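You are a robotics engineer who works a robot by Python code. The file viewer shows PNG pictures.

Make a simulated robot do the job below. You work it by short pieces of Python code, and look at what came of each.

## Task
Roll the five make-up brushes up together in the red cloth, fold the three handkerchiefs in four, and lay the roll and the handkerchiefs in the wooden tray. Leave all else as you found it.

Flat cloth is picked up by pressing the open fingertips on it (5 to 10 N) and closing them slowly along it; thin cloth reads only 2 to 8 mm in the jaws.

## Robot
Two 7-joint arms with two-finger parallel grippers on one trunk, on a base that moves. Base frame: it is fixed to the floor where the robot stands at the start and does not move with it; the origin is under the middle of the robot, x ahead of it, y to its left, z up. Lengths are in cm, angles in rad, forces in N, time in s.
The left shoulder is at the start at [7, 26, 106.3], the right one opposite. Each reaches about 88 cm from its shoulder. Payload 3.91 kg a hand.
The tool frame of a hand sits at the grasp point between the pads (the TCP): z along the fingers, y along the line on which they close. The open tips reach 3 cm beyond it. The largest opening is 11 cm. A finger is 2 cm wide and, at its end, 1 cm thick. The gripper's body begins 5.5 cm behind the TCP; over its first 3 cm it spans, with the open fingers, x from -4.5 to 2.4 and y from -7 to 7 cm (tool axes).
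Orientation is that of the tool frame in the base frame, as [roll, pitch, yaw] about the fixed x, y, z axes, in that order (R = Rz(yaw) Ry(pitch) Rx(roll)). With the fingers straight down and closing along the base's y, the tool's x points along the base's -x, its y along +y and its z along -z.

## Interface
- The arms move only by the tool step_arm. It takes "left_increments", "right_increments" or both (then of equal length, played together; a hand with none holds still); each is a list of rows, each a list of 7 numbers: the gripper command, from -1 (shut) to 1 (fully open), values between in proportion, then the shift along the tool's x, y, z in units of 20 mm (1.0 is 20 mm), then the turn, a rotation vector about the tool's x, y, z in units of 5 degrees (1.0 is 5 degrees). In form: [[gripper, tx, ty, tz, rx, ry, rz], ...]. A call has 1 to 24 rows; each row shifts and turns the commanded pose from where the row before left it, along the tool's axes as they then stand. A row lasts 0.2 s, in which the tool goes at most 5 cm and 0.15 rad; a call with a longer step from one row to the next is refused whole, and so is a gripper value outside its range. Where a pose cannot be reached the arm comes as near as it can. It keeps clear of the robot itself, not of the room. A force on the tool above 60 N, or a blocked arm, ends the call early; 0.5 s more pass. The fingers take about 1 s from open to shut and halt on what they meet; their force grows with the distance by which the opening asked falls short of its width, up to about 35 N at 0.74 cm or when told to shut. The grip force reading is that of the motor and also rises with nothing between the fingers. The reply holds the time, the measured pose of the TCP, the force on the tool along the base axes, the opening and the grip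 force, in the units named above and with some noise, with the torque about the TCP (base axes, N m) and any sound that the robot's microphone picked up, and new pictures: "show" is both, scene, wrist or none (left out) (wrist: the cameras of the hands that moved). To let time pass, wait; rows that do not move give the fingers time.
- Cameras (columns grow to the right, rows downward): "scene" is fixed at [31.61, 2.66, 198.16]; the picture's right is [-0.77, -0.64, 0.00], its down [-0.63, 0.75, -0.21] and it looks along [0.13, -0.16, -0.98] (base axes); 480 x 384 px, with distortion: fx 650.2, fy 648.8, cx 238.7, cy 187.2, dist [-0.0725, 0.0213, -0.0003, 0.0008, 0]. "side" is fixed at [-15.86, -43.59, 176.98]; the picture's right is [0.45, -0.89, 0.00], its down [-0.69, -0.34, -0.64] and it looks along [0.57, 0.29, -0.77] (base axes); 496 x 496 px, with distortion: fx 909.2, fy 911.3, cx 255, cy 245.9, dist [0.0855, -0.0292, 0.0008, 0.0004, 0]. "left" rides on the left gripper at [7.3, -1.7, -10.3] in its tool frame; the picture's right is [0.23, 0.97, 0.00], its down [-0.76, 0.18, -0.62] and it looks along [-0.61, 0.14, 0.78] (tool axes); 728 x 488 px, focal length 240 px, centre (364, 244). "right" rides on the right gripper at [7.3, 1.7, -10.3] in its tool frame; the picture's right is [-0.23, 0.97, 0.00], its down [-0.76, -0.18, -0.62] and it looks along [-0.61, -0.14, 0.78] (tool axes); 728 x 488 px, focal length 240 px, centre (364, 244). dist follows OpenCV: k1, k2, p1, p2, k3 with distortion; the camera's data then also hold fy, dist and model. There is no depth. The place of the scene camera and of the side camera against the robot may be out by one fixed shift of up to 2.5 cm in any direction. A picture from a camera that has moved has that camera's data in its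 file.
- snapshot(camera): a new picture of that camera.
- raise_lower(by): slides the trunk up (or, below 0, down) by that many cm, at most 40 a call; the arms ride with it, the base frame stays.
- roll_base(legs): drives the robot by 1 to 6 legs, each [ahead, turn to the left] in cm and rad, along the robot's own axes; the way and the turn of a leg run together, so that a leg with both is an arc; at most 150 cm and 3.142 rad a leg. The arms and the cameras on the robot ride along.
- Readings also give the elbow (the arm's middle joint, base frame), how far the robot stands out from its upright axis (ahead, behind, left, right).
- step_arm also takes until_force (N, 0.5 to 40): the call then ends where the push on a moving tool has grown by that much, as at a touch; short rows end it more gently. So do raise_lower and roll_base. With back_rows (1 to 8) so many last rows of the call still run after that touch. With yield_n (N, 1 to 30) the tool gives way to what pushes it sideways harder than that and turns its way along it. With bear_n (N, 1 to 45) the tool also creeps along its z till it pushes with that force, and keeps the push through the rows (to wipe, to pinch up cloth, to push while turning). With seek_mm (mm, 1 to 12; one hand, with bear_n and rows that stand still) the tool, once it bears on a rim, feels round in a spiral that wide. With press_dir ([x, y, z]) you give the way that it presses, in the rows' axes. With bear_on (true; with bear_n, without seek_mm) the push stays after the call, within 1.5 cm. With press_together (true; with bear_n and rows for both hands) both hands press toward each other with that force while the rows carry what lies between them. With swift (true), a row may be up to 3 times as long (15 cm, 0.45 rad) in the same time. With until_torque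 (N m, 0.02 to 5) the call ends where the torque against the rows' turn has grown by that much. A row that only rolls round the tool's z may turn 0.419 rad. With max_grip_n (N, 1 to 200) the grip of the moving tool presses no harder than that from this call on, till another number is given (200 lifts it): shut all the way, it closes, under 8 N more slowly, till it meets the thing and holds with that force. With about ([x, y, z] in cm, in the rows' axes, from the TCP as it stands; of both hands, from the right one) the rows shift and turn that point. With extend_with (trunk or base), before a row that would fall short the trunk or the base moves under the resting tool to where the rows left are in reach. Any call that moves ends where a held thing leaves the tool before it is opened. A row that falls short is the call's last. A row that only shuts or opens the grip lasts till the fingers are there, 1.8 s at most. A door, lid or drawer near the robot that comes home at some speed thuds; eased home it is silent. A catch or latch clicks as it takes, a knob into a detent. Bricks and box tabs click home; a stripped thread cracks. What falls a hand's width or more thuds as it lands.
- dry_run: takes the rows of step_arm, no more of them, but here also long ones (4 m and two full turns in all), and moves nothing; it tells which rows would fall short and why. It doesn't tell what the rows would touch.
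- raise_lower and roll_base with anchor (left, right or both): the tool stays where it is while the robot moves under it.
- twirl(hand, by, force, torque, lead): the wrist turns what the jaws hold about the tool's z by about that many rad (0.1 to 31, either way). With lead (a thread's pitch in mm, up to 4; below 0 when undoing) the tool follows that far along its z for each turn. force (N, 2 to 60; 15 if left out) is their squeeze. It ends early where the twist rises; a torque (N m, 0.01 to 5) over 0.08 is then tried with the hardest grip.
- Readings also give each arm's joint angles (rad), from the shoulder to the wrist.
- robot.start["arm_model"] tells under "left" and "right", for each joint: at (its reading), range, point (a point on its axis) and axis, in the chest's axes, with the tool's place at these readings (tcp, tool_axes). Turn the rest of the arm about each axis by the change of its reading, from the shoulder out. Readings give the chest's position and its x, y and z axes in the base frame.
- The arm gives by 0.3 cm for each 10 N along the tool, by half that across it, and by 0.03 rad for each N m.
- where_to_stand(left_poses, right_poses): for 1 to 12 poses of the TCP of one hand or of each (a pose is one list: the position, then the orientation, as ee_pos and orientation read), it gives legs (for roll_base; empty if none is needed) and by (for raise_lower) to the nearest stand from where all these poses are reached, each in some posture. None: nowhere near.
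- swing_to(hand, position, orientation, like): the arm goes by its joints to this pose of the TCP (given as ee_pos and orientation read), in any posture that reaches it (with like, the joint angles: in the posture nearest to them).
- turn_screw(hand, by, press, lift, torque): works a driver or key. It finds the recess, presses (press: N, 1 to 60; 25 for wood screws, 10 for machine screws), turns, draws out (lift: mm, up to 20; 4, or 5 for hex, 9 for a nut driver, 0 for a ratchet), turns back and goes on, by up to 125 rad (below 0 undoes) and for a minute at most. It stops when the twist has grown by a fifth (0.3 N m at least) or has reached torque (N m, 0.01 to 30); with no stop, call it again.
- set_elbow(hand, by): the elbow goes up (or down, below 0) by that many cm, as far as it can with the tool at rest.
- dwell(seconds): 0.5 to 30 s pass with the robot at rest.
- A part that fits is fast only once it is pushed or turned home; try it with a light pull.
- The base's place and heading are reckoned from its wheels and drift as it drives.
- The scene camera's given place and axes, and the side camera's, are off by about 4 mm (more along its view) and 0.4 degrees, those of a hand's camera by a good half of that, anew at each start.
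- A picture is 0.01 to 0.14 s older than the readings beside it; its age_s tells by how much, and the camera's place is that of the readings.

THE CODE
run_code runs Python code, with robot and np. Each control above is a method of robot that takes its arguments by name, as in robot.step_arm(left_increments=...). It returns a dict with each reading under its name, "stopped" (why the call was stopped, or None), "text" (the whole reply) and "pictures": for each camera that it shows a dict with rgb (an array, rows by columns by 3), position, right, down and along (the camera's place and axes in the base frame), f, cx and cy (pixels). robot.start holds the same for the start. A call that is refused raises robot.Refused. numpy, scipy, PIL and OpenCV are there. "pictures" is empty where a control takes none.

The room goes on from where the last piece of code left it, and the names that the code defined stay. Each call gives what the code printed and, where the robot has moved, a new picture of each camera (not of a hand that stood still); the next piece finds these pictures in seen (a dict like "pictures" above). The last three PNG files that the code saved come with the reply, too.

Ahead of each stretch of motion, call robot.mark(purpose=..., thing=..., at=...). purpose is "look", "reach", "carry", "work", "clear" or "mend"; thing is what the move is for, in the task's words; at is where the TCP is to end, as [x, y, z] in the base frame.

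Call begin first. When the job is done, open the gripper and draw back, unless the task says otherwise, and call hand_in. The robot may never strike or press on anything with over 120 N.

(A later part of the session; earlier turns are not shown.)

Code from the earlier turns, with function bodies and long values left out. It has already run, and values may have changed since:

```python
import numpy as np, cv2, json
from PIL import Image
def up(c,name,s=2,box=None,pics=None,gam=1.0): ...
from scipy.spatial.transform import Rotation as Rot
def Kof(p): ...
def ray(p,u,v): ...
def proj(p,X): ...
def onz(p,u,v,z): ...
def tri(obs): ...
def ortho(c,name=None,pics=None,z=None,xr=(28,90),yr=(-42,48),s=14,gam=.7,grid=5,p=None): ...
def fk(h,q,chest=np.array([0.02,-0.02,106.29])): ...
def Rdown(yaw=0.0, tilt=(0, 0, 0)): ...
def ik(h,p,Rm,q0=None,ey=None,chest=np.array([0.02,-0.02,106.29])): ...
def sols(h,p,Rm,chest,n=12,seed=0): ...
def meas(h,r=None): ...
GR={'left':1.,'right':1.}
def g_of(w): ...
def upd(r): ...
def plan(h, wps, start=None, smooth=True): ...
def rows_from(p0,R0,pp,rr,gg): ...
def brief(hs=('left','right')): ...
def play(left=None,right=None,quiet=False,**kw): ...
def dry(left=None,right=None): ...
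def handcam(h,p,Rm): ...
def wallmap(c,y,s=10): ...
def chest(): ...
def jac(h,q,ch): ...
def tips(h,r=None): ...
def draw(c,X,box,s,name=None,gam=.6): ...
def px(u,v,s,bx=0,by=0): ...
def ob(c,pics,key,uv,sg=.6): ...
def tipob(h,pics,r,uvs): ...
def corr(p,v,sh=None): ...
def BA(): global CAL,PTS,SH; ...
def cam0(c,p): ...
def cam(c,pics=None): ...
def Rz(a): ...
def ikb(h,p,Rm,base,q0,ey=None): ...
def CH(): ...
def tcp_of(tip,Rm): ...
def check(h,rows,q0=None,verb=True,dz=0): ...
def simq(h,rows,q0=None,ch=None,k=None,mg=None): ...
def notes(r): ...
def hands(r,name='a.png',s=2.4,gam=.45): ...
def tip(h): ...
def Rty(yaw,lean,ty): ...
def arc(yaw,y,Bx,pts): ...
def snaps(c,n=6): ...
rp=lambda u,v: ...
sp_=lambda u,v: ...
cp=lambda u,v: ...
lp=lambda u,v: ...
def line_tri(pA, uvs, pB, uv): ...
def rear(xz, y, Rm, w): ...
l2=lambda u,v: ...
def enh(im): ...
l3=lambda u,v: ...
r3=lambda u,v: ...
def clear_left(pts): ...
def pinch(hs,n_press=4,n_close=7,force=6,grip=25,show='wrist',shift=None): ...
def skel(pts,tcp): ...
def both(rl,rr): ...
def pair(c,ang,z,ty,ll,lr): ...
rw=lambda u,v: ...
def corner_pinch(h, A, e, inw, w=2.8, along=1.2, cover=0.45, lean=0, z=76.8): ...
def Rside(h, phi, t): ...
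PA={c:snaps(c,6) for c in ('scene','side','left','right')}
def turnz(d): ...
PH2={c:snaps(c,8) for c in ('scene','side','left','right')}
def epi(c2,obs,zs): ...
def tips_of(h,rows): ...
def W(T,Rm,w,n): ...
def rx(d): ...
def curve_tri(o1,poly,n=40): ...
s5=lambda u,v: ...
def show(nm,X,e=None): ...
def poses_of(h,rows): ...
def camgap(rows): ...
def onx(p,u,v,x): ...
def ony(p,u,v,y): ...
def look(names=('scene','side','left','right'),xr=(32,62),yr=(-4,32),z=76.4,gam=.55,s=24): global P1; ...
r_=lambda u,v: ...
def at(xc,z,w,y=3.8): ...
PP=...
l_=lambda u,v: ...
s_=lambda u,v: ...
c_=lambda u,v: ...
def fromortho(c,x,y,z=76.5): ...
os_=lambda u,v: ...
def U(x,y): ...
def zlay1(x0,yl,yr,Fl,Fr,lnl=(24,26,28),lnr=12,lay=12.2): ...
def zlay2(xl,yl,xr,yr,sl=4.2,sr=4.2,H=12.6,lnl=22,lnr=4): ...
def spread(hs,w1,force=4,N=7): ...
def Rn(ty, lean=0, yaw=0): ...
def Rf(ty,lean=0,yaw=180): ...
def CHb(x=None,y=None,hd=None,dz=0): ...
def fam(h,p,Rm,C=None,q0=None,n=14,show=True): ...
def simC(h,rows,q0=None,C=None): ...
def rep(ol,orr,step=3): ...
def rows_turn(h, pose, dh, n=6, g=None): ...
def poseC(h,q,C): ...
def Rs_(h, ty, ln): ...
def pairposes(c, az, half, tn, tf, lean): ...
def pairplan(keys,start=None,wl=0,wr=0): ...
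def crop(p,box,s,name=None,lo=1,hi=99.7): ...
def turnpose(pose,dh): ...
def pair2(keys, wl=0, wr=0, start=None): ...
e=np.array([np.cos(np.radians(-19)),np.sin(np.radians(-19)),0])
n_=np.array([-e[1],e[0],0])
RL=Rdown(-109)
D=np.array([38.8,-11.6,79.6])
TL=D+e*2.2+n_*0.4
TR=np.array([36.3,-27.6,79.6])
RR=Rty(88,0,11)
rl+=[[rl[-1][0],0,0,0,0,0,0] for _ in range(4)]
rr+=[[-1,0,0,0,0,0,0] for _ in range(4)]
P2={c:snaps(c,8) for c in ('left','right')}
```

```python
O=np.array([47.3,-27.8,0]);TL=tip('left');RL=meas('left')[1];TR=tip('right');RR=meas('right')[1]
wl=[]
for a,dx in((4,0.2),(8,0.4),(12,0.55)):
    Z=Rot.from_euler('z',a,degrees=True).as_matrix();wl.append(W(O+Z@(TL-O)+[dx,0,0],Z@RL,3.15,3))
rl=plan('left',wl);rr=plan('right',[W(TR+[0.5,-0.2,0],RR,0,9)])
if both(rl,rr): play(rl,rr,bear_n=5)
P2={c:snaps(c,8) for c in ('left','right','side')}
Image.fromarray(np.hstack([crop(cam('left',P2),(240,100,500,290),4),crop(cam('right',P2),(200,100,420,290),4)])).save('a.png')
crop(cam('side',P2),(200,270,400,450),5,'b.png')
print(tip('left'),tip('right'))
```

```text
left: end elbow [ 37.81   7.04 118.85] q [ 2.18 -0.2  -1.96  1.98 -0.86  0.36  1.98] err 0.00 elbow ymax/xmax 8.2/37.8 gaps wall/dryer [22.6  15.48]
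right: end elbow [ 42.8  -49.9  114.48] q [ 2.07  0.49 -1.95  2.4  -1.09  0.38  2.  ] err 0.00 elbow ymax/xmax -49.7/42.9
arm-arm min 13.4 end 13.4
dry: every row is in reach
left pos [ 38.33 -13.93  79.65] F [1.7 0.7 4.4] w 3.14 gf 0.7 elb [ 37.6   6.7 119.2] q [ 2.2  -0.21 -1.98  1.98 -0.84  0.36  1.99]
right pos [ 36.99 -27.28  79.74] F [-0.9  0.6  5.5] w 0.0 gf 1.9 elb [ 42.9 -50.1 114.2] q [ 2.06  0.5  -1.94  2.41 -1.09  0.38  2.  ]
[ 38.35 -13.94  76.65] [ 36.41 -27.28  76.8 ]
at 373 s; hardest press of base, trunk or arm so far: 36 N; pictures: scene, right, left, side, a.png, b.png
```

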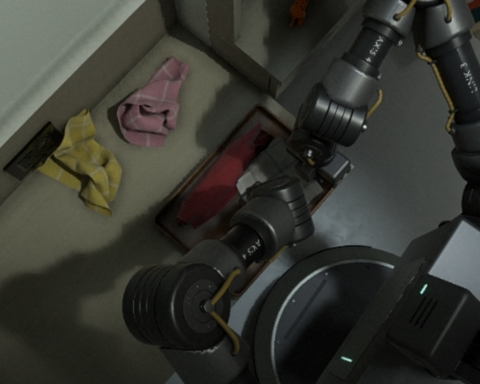

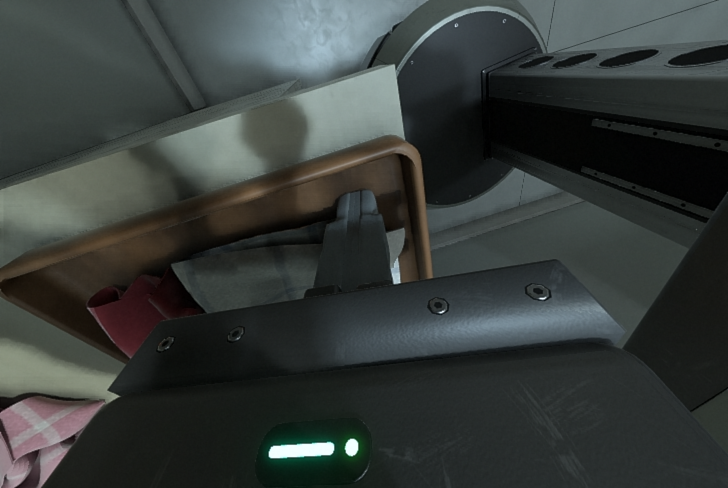

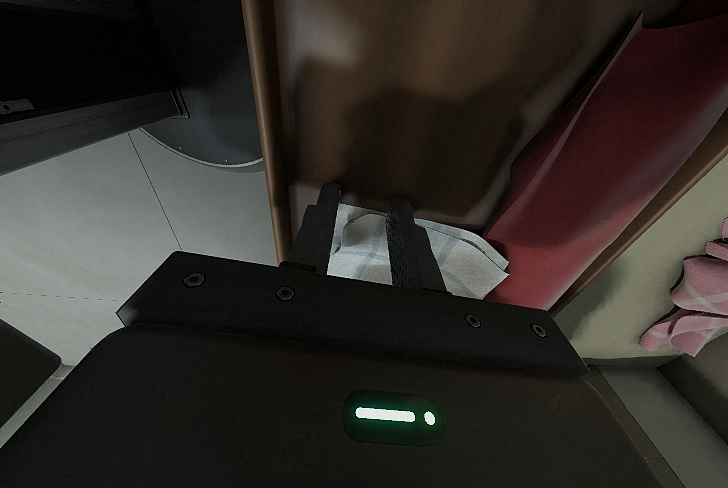

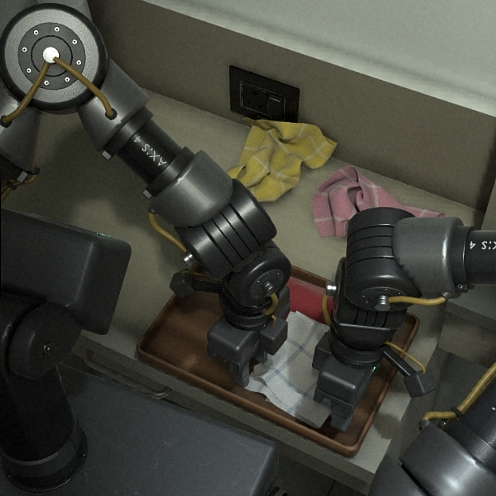

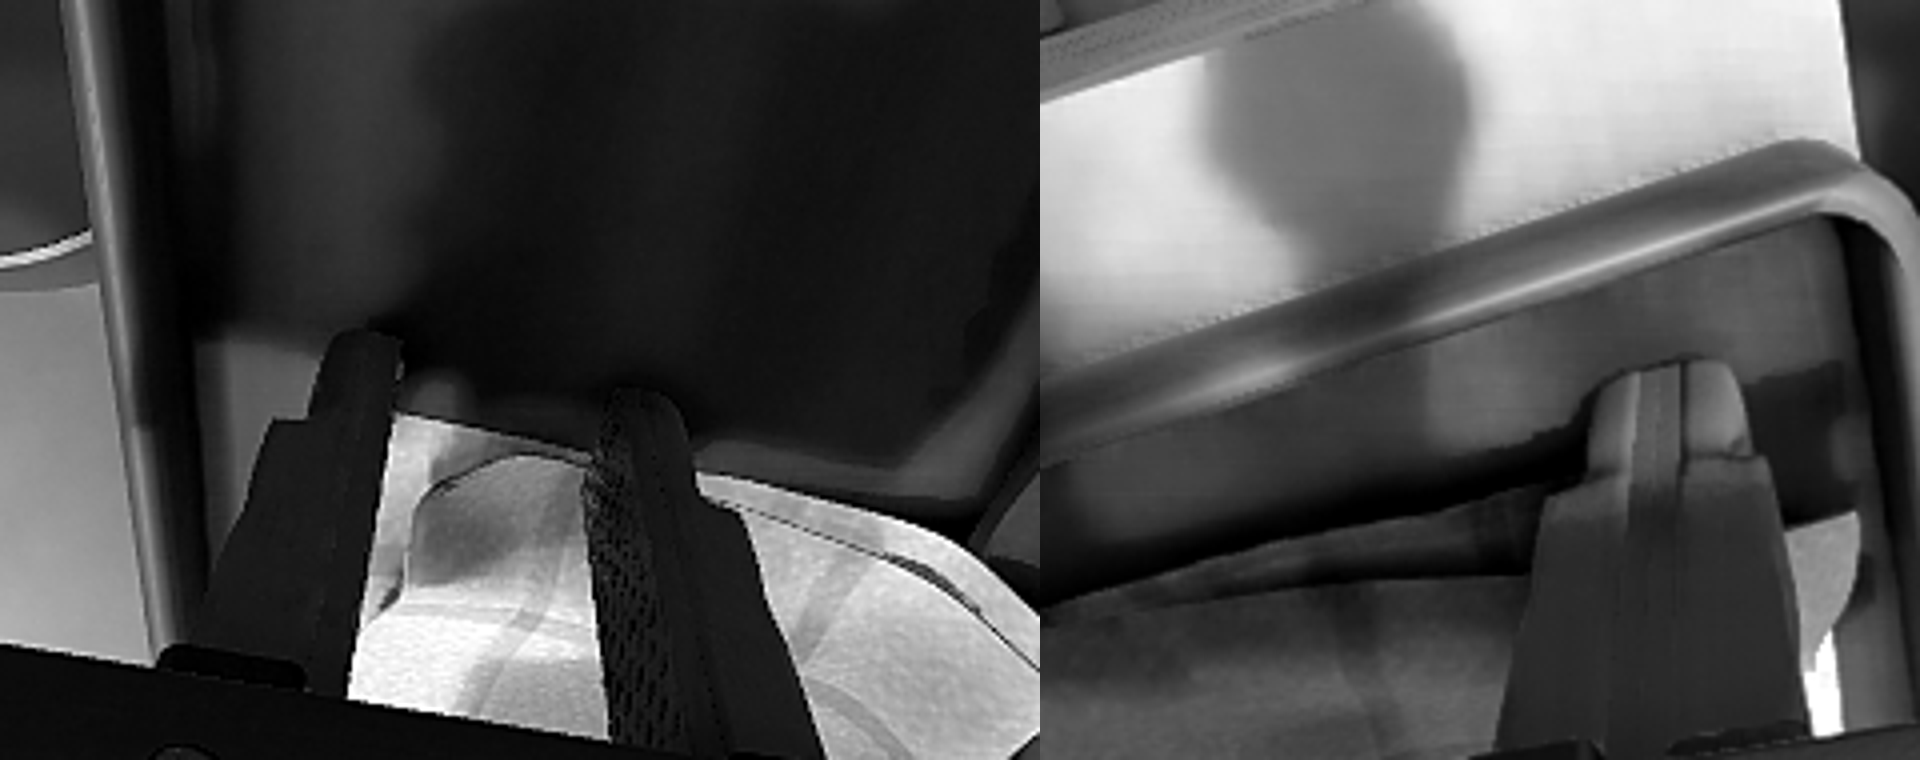

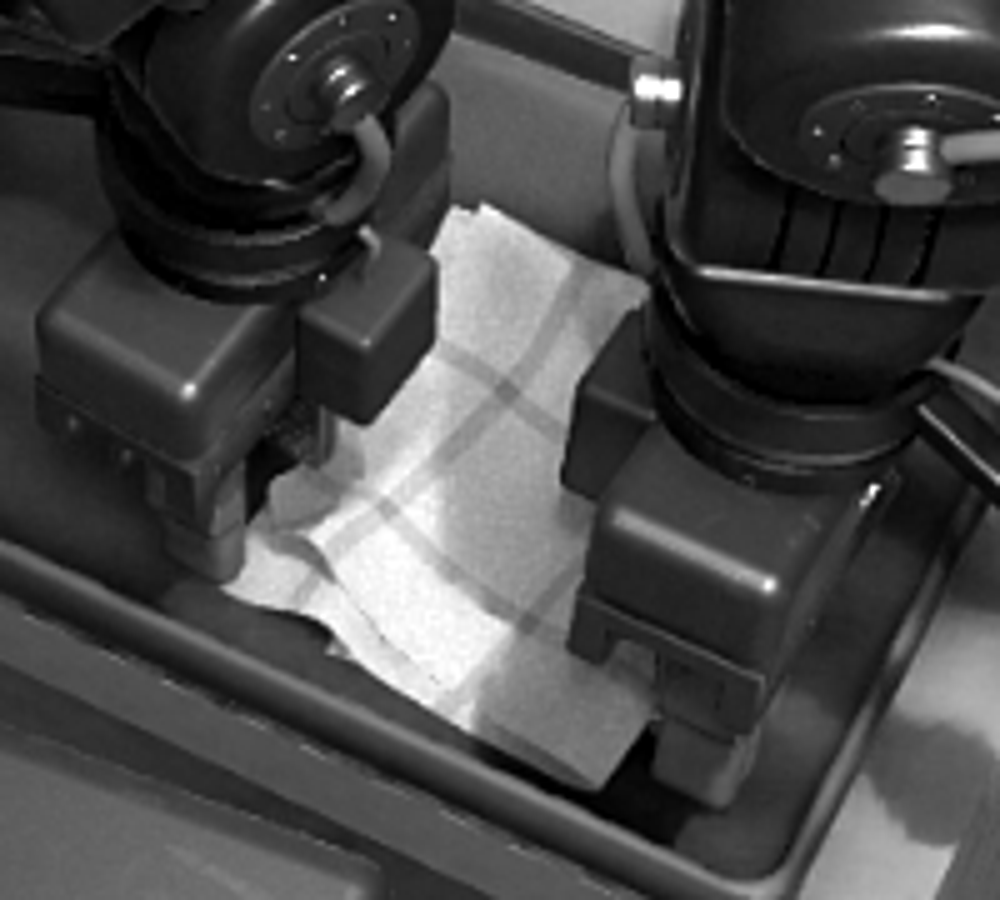

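```python
robot.mark(purpose='clear',thing='white handkerchief',at=[44,-5,91])
TL=tip('left');TR=tip('right')
rl=plan('left',[W(TL+[0,0.1,2.2],meas('left')[1],3.15,3),W((43,-5,88),Rty(-90,6,0),3.3,8)])
rr=plan('right',[W(TR+[0.2,-0.25,2.2],meas('right')[1],0,3),W((47,-26,88),Rty(90,-3,5),3.3,8)])
if both(rl,rr): play(rl,rr)
look(xr=(30,56),yr=(-34,-4),z=77.2,s=28)
```

```text
left: end elbow [ 32.84  13.65 126.14] q [ 2.41 -0.01 -2.    1.91 -0.99  0.68  1.82] err 0.00 elbow ymax/xmax 13.7/37.4 gaps wall/dryer [20.89 11.83]
right: end elbow [ 38.97 -46.64 122.27] q [ 2.31  0.39 -2.    1.99 -1.24  0.66  1.61] err 0.00 elbow ymax/xmax -46.6/42.6
arm-arm min 13.5 end 18.2
dry: every row is in reach
left pos [43.1  -5.34 90.75] F [ 0.8  0.  -0.7] w 3.14 gf 0.1 elb [ 32.8  13.3 126.2] q [ 2.42 -0.02 -2.02  1.9  -0.97  0.7   1.82]
right pos [ 47.37 -25.89  90.78] F [-0.1 -0.2 -0.5] w 3.3 gf 0.1 elb [ 38.8 -46.5 122.5] q [ 2.33  0.38 -2.03  2.   -1.2   0.67  1.62]
at 376 s; hardest press of base, trunk or arm so far: 36 N; pictures: scene, right, left, side, g1.png, g2.png, g3.png
```

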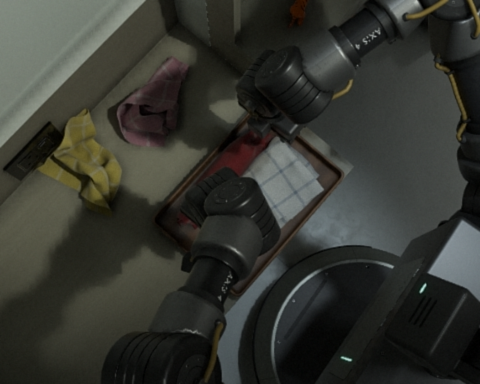

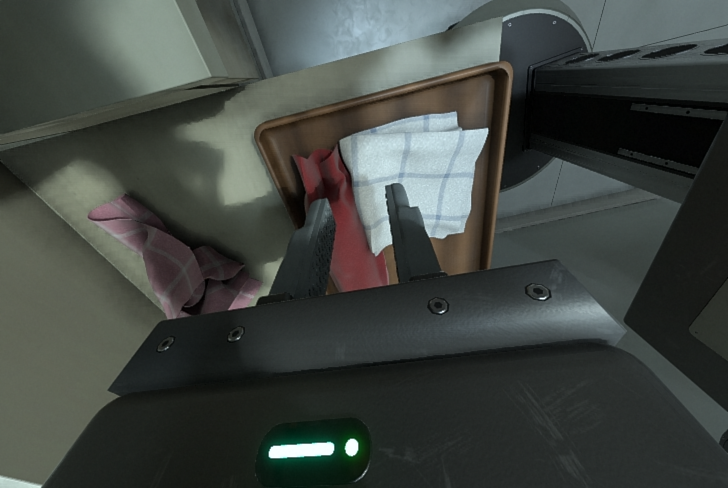

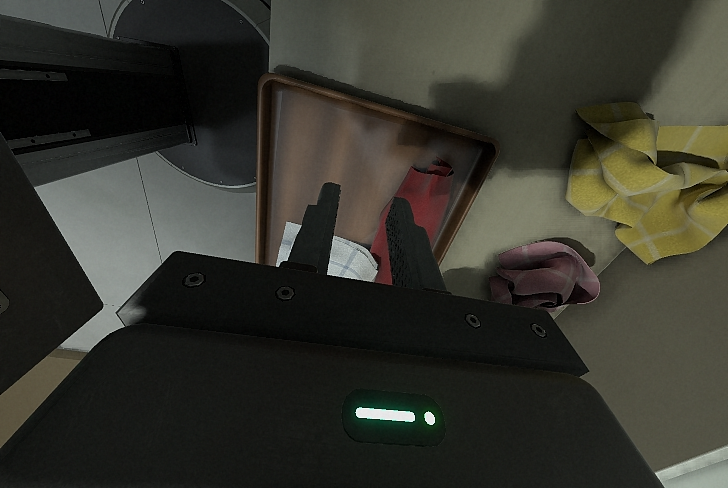

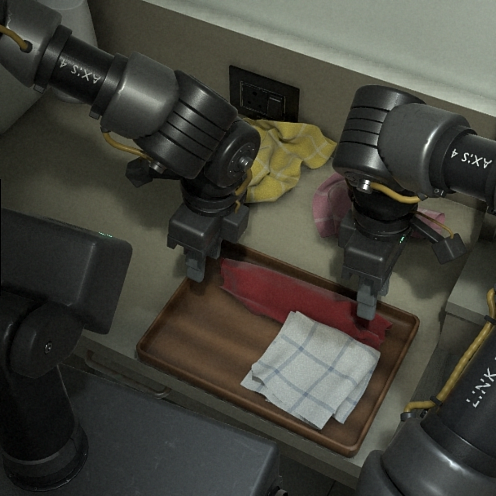

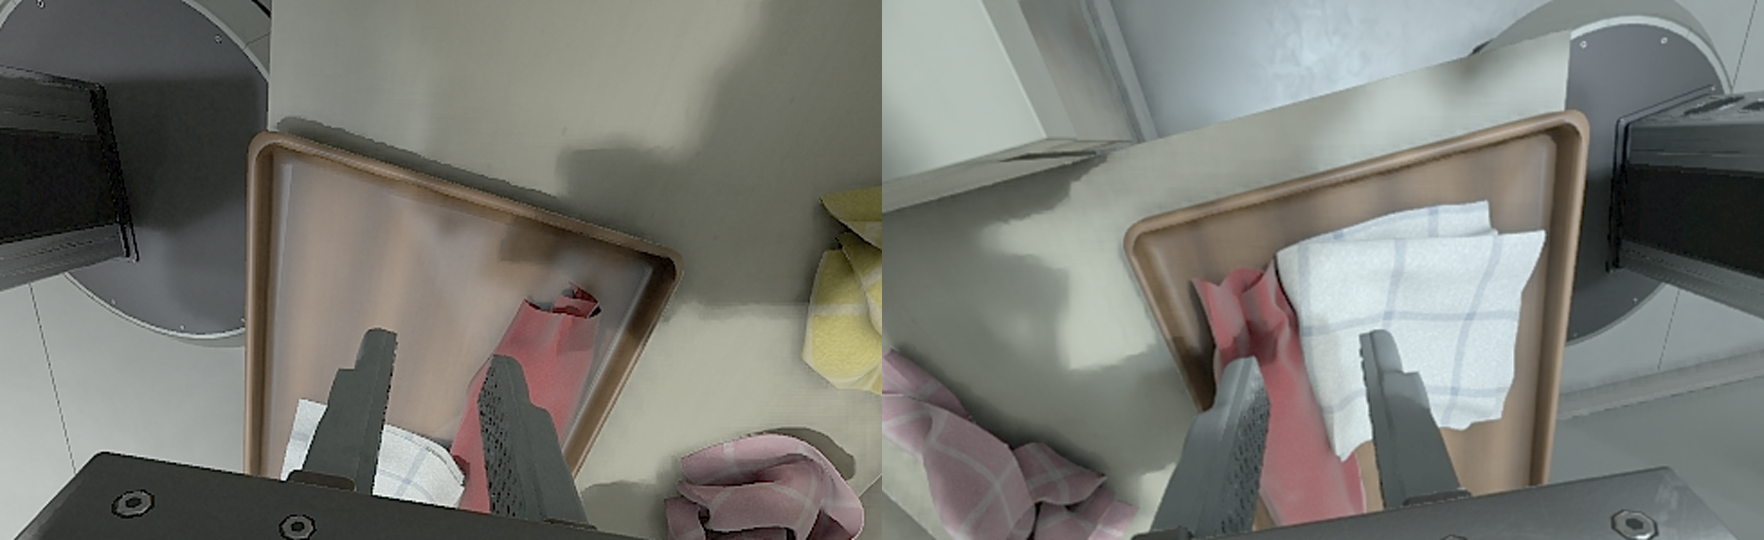

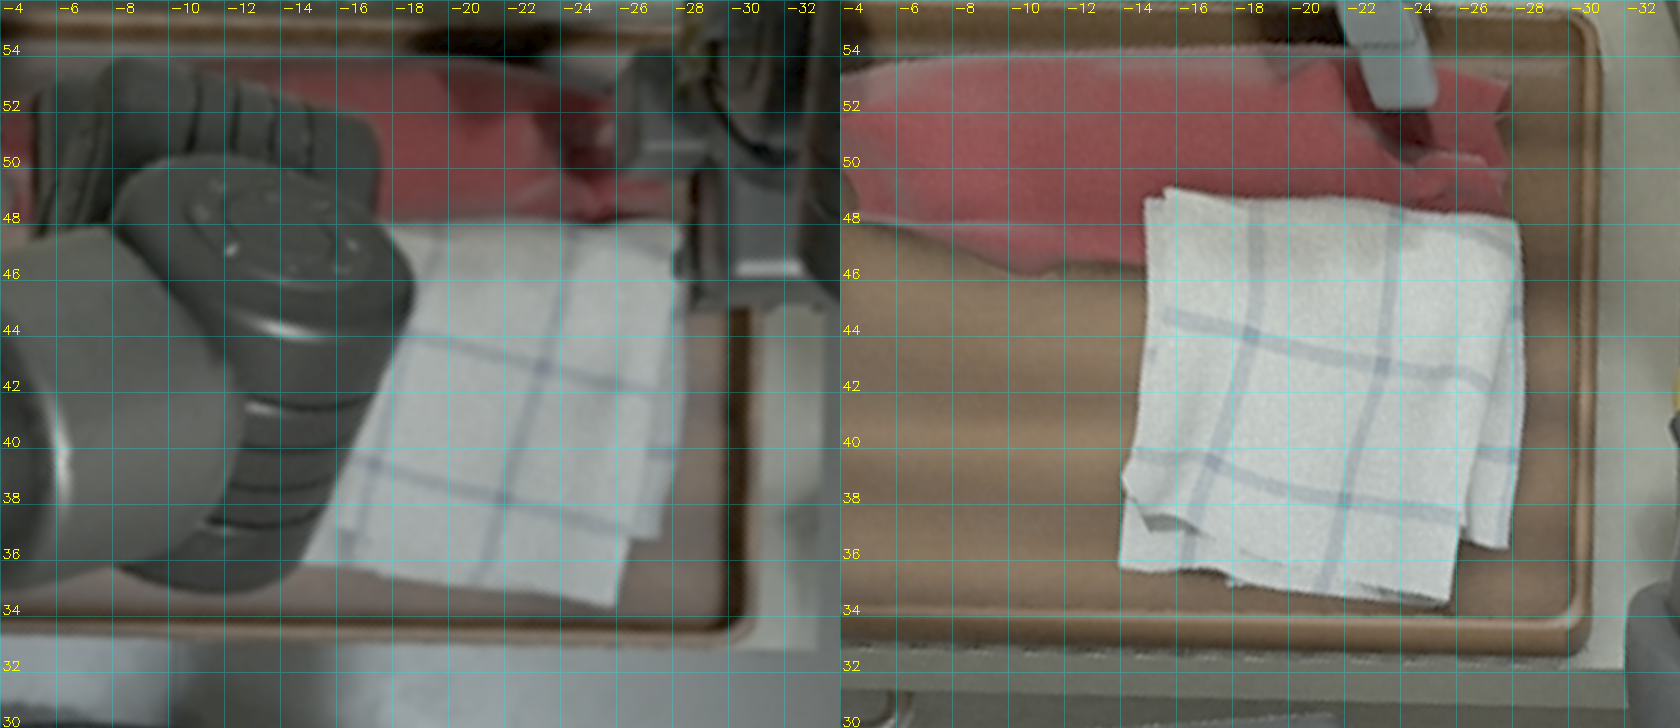

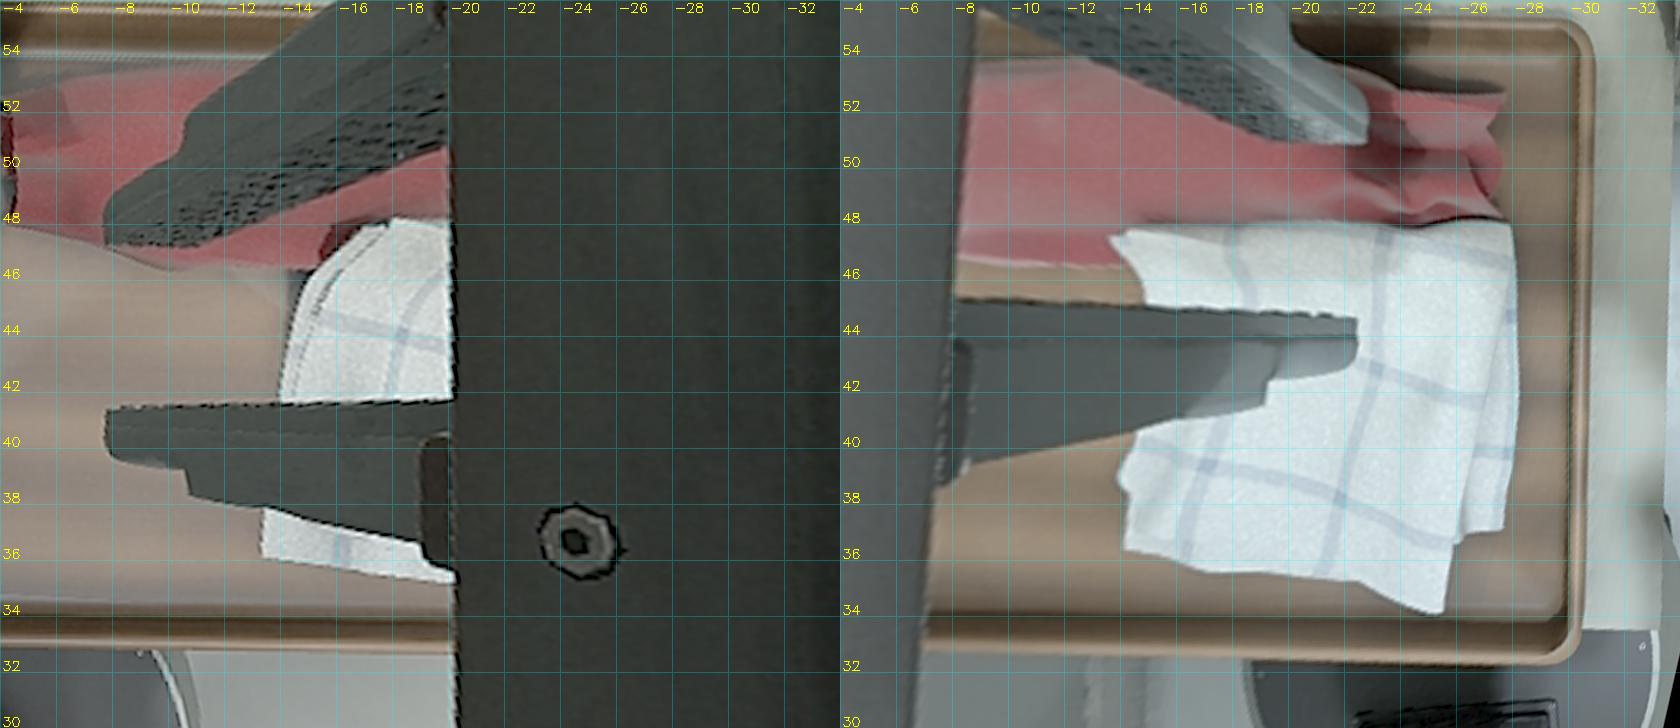

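```python
PW={c:snaps(c,12) for c in ('left','right','scene','side')}
def cropc(p,box,s,gam=.6):
    im=p['rgb'][box[1]:box[3],box[0]:box[2]].astype(float);b=np.percentile(im,99.7);im=np.clip(im/b,0,1)**gam
    return np.array(Image.fromarray((im*255).astype(np.uint8)).resize(((box[2]-box[0])*s,(box[3]-box[1])*s),Image.BICUBIC))
Image.fromarray(cropc(cam('left',PW),(470,80,728,330),5,.8)).save('a.png')
Image.fromarray(cropc(cam('right',PW),(70,180,280,330),7,.7)).save('b.png')
Image.fromarray(cropc(cam('scene',PW),(20,45,210,225),7,.8)).save('c.png')
print(PP.keys(),PH2.keys(),PA.keys())
```

```text
dict_keys(['scene', 'side', 'left', 'right']) dict_keys(['scene', 'side', 'left', 'right']) dict_keys(['scene', 'side', 'left', 'right'])
at 376 s; hardest press of base, trunk or arm so far: 36 N; pictures: a.png, b.png, c.png
```

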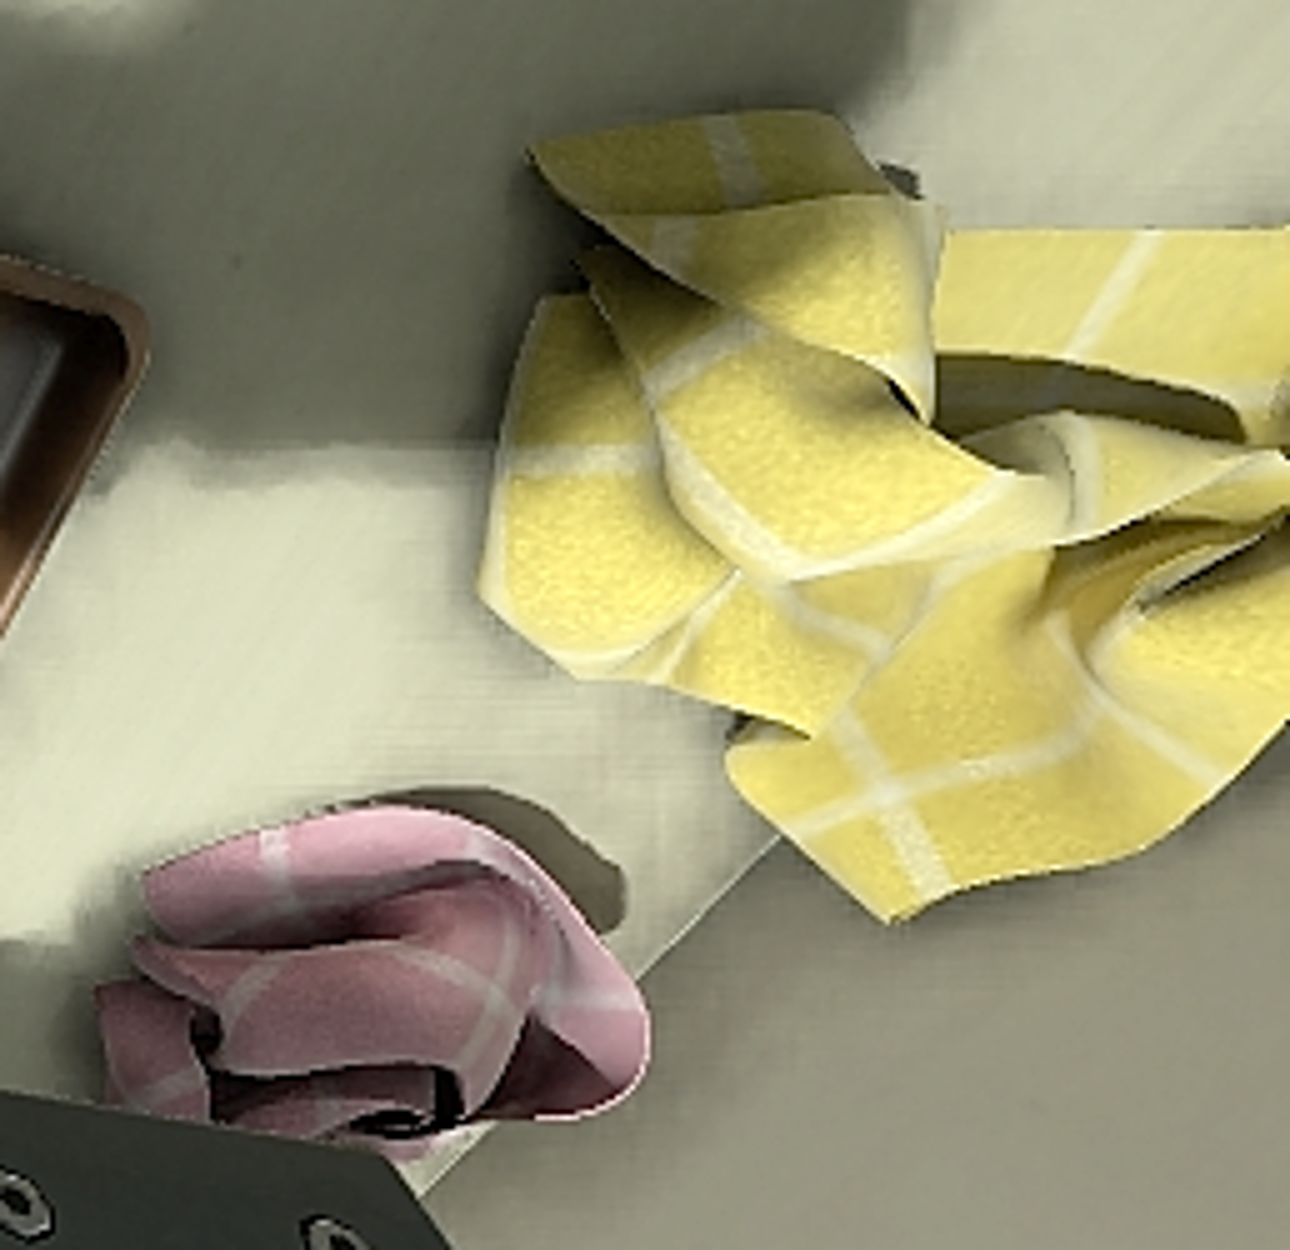

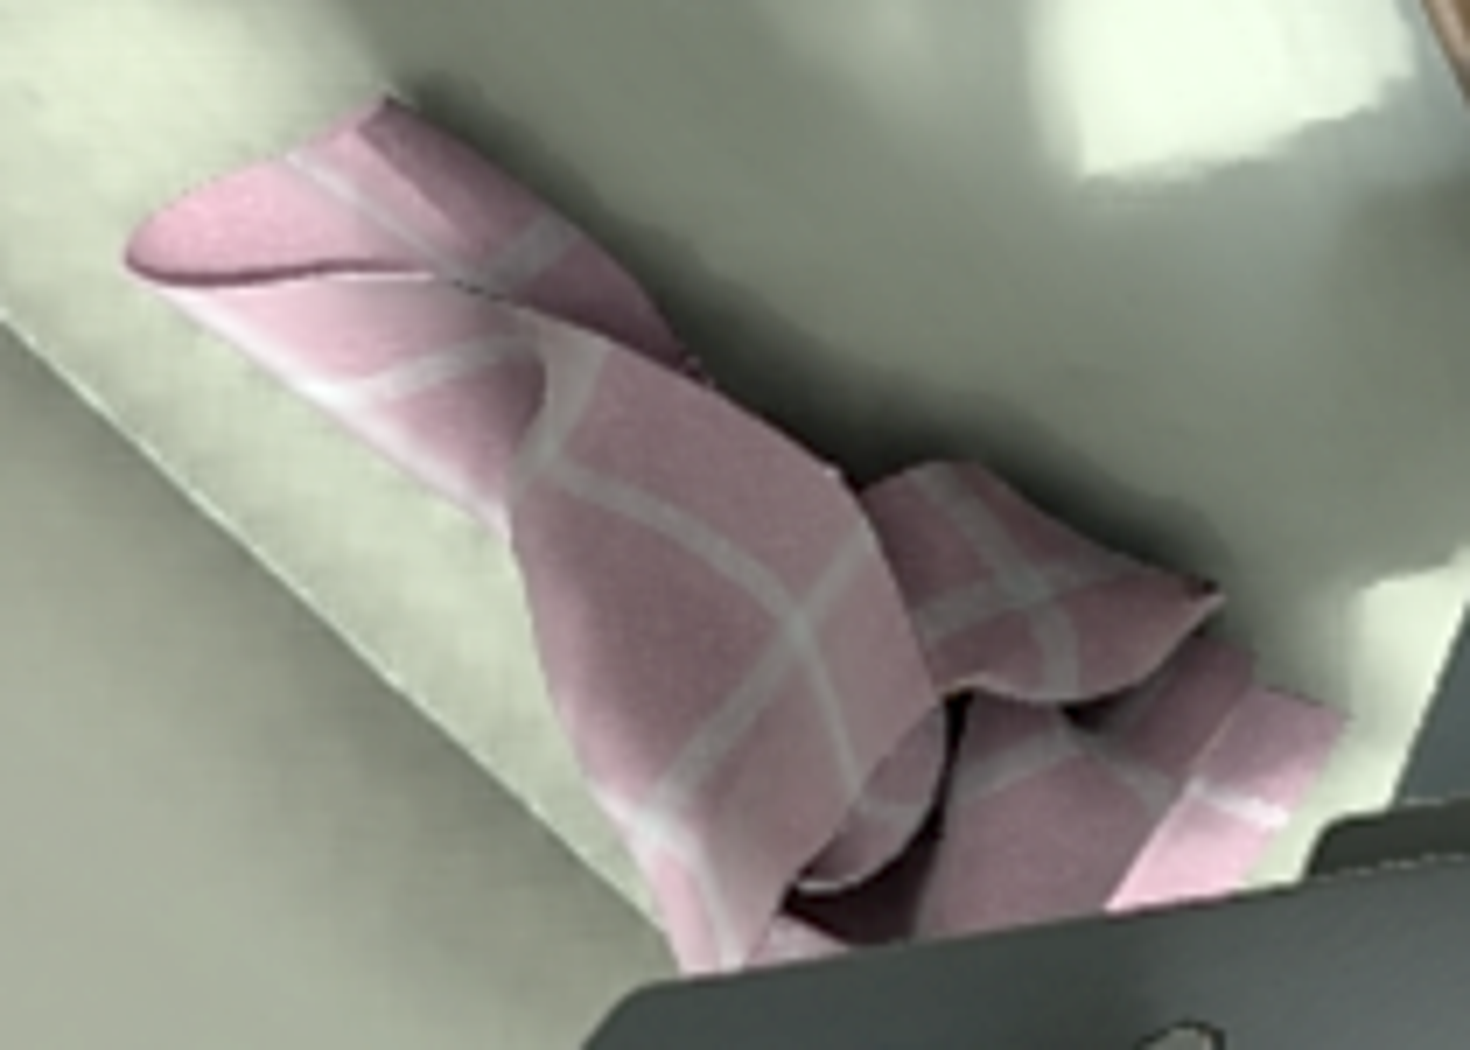

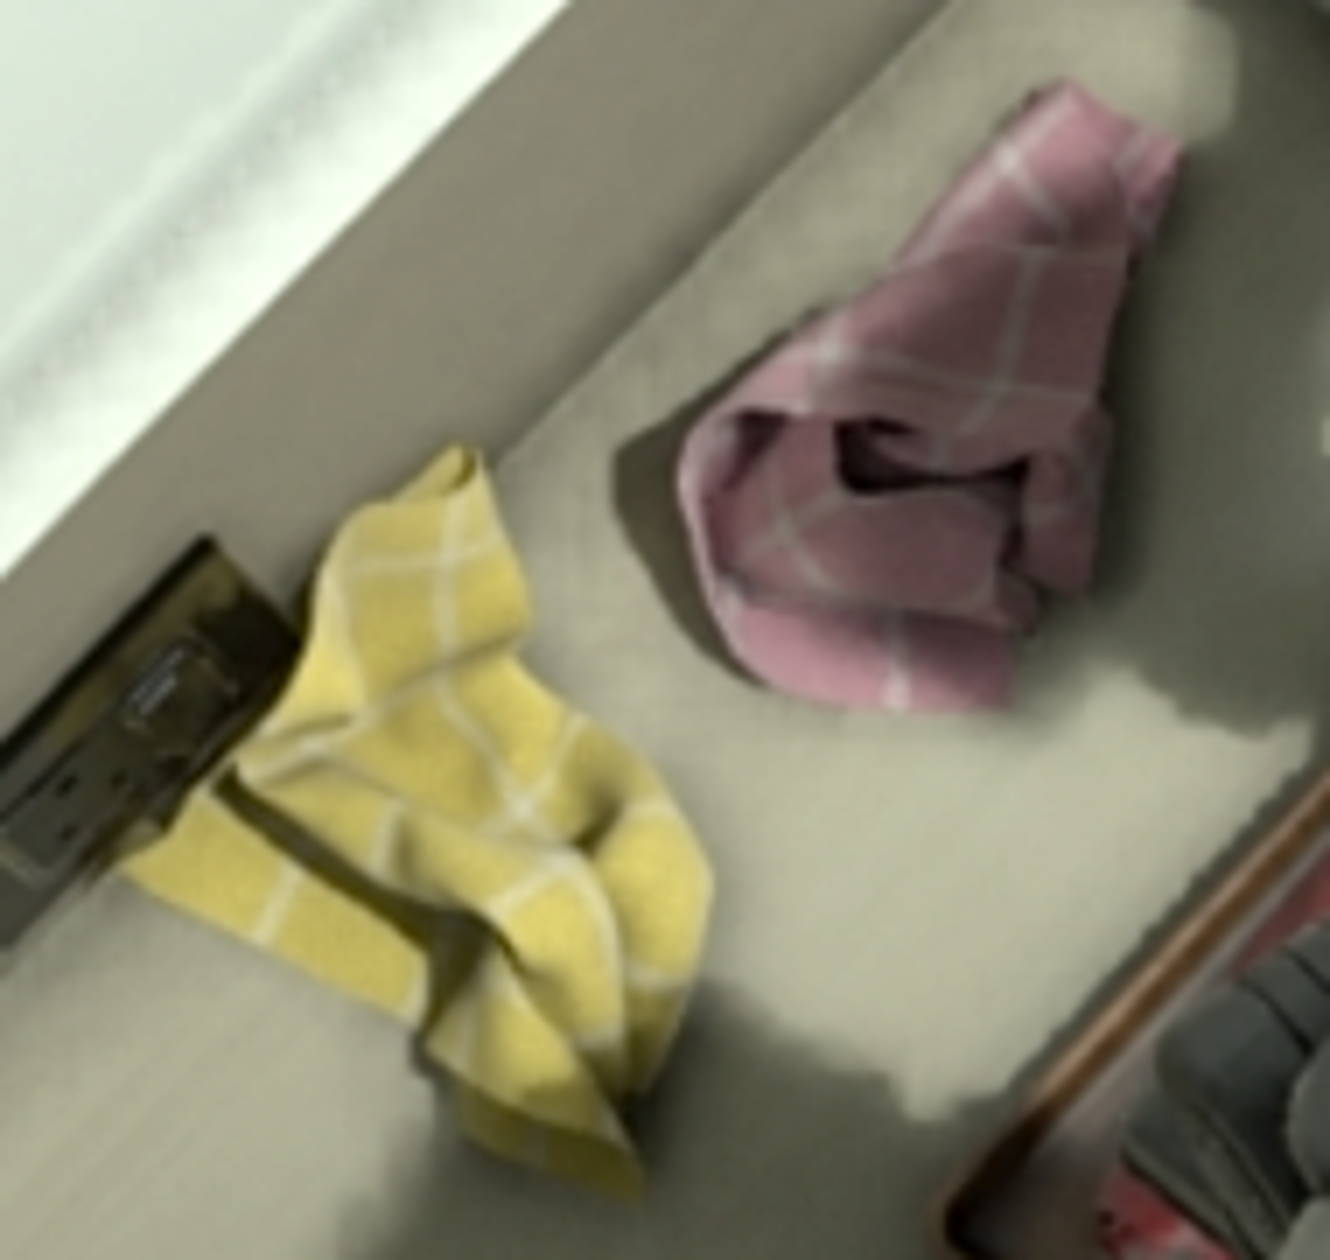

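```python
def roi(p,lo,hi,pad=6):
    C=np.array([[x,y,z] for x in(lo[0],hi[0]) for y in(lo[1],hi[1]) for z in(lo[2],hi[2])],float);uv=proj(p,C);H,Wd=p['rgb'].shape[:2]
    return (int(max(0,uv[:,0].min()-pad)),int(max(0,uv[:,1].min()-pad)),int(min(Wd,uv[:,0].max()+pad)),int(min(H,uv[:,1].max()+pad)))
def mosaic(items,lo,hi,name,Hh=620,gam=.75):
    ims=[]
    for lab,p in items:
        b=roi(p,lo,hi)
        if b[2]-b[0]<20 or b[3]-b[1]<20: continue
        s=min(Hh/(b[3]-b[1]),Hh/(b[2]-b[0]));im=p['rgb'][b[1]:b[3],b[0]:b[2]].astype(float);im=(np.clip(im/np.percentile(im,99.7),0,1)**gam*255).astype(np.uint8)
        im=cv2.resize(im,None,fx=s,fy=s,interpolation=cv2.INTER_CUBIC);c=np.zeros((Hh,Hh,3),np.uint8);c[:im.shape[0],:im.shape[1]]=im[:Hh,:Hh]
        cv2.putText(c,lab,(4,16),0,.55,(0,255,255),1);ims.append(c);print(lab,b,round(s,3),np.round(p['position'],1))
    while len(ims)%3: ims.append(np.zeros((Hh,Hh,3),np.uint8))
    Image.fromarray(np.vstack([np.hstack(ims[i:i+3]) for i in range(0,len(ims),3)])).save(name)
its=[(n+' '+c,cam(c,D_)) for n,D_ in(('PP',PP),('PH2',PH2),('PA',PA)) for c in('left','right','side')]
mosaic(its,(61,-30,76),(77,-8,81),'a.png')
mosaic(its,(60,-9,76),(79,8,81),'b.png')
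```

```text
PP left (0, 0, 728, 107) 0.852 [51.7 16.3 90.6]
PP right (36, 0, 383, 276) 1.787 [ 58.6 -24.  100.7]
PP side (276, 137, 475, 297) 3.116 [-17.1 -43.1 177.1]
PH2 left (325, 33, 520, 199) 3.179 [53.8 10.8 98.4]
PH2 right (219, 0, 399, 116) 3.444 [ 59.  -27.1 123.8]
PH2 side (276, 137, 475, 297) 3.116 [-17.1 -43.1 177.1]
PA left (255, 255, 393, 350) 4.493 [ 38.5  18.4 102.6]
PA side (276, 137, 475, 297) 3.116 [-17.1 -43.1 177.1]
PP right (215, 205, 411, 348) 3.163 [ 58.6 -24.  100.7]
PP side (175, 97, 346, 250) 3.626 [-17.1 -43.1 177.1]
PH2 left (369, 0, 728, 160) 1.727 [53.8 10.8 98.4]
PH2 right (235, 56, 367, 190) 4.627 [ 59.  -27.1 123.8]
PH2 side (175, 97, 346, 250) 3.626 [-17.1 -43.1 177.1]
PA left (309, 195, 464, 314) 4.0 [ 38.5  18.4 102.6]
PA right (0, 0, 728, 259) 0.852 [64.2  1.1 89.6]
PA side (175, 97, 346, 250) 3.626 [-17.1 -43.1 177.1]
at 376 s; hardest press of base, trunk or arm so far: 36 N; pictures: a.png, b.png
```

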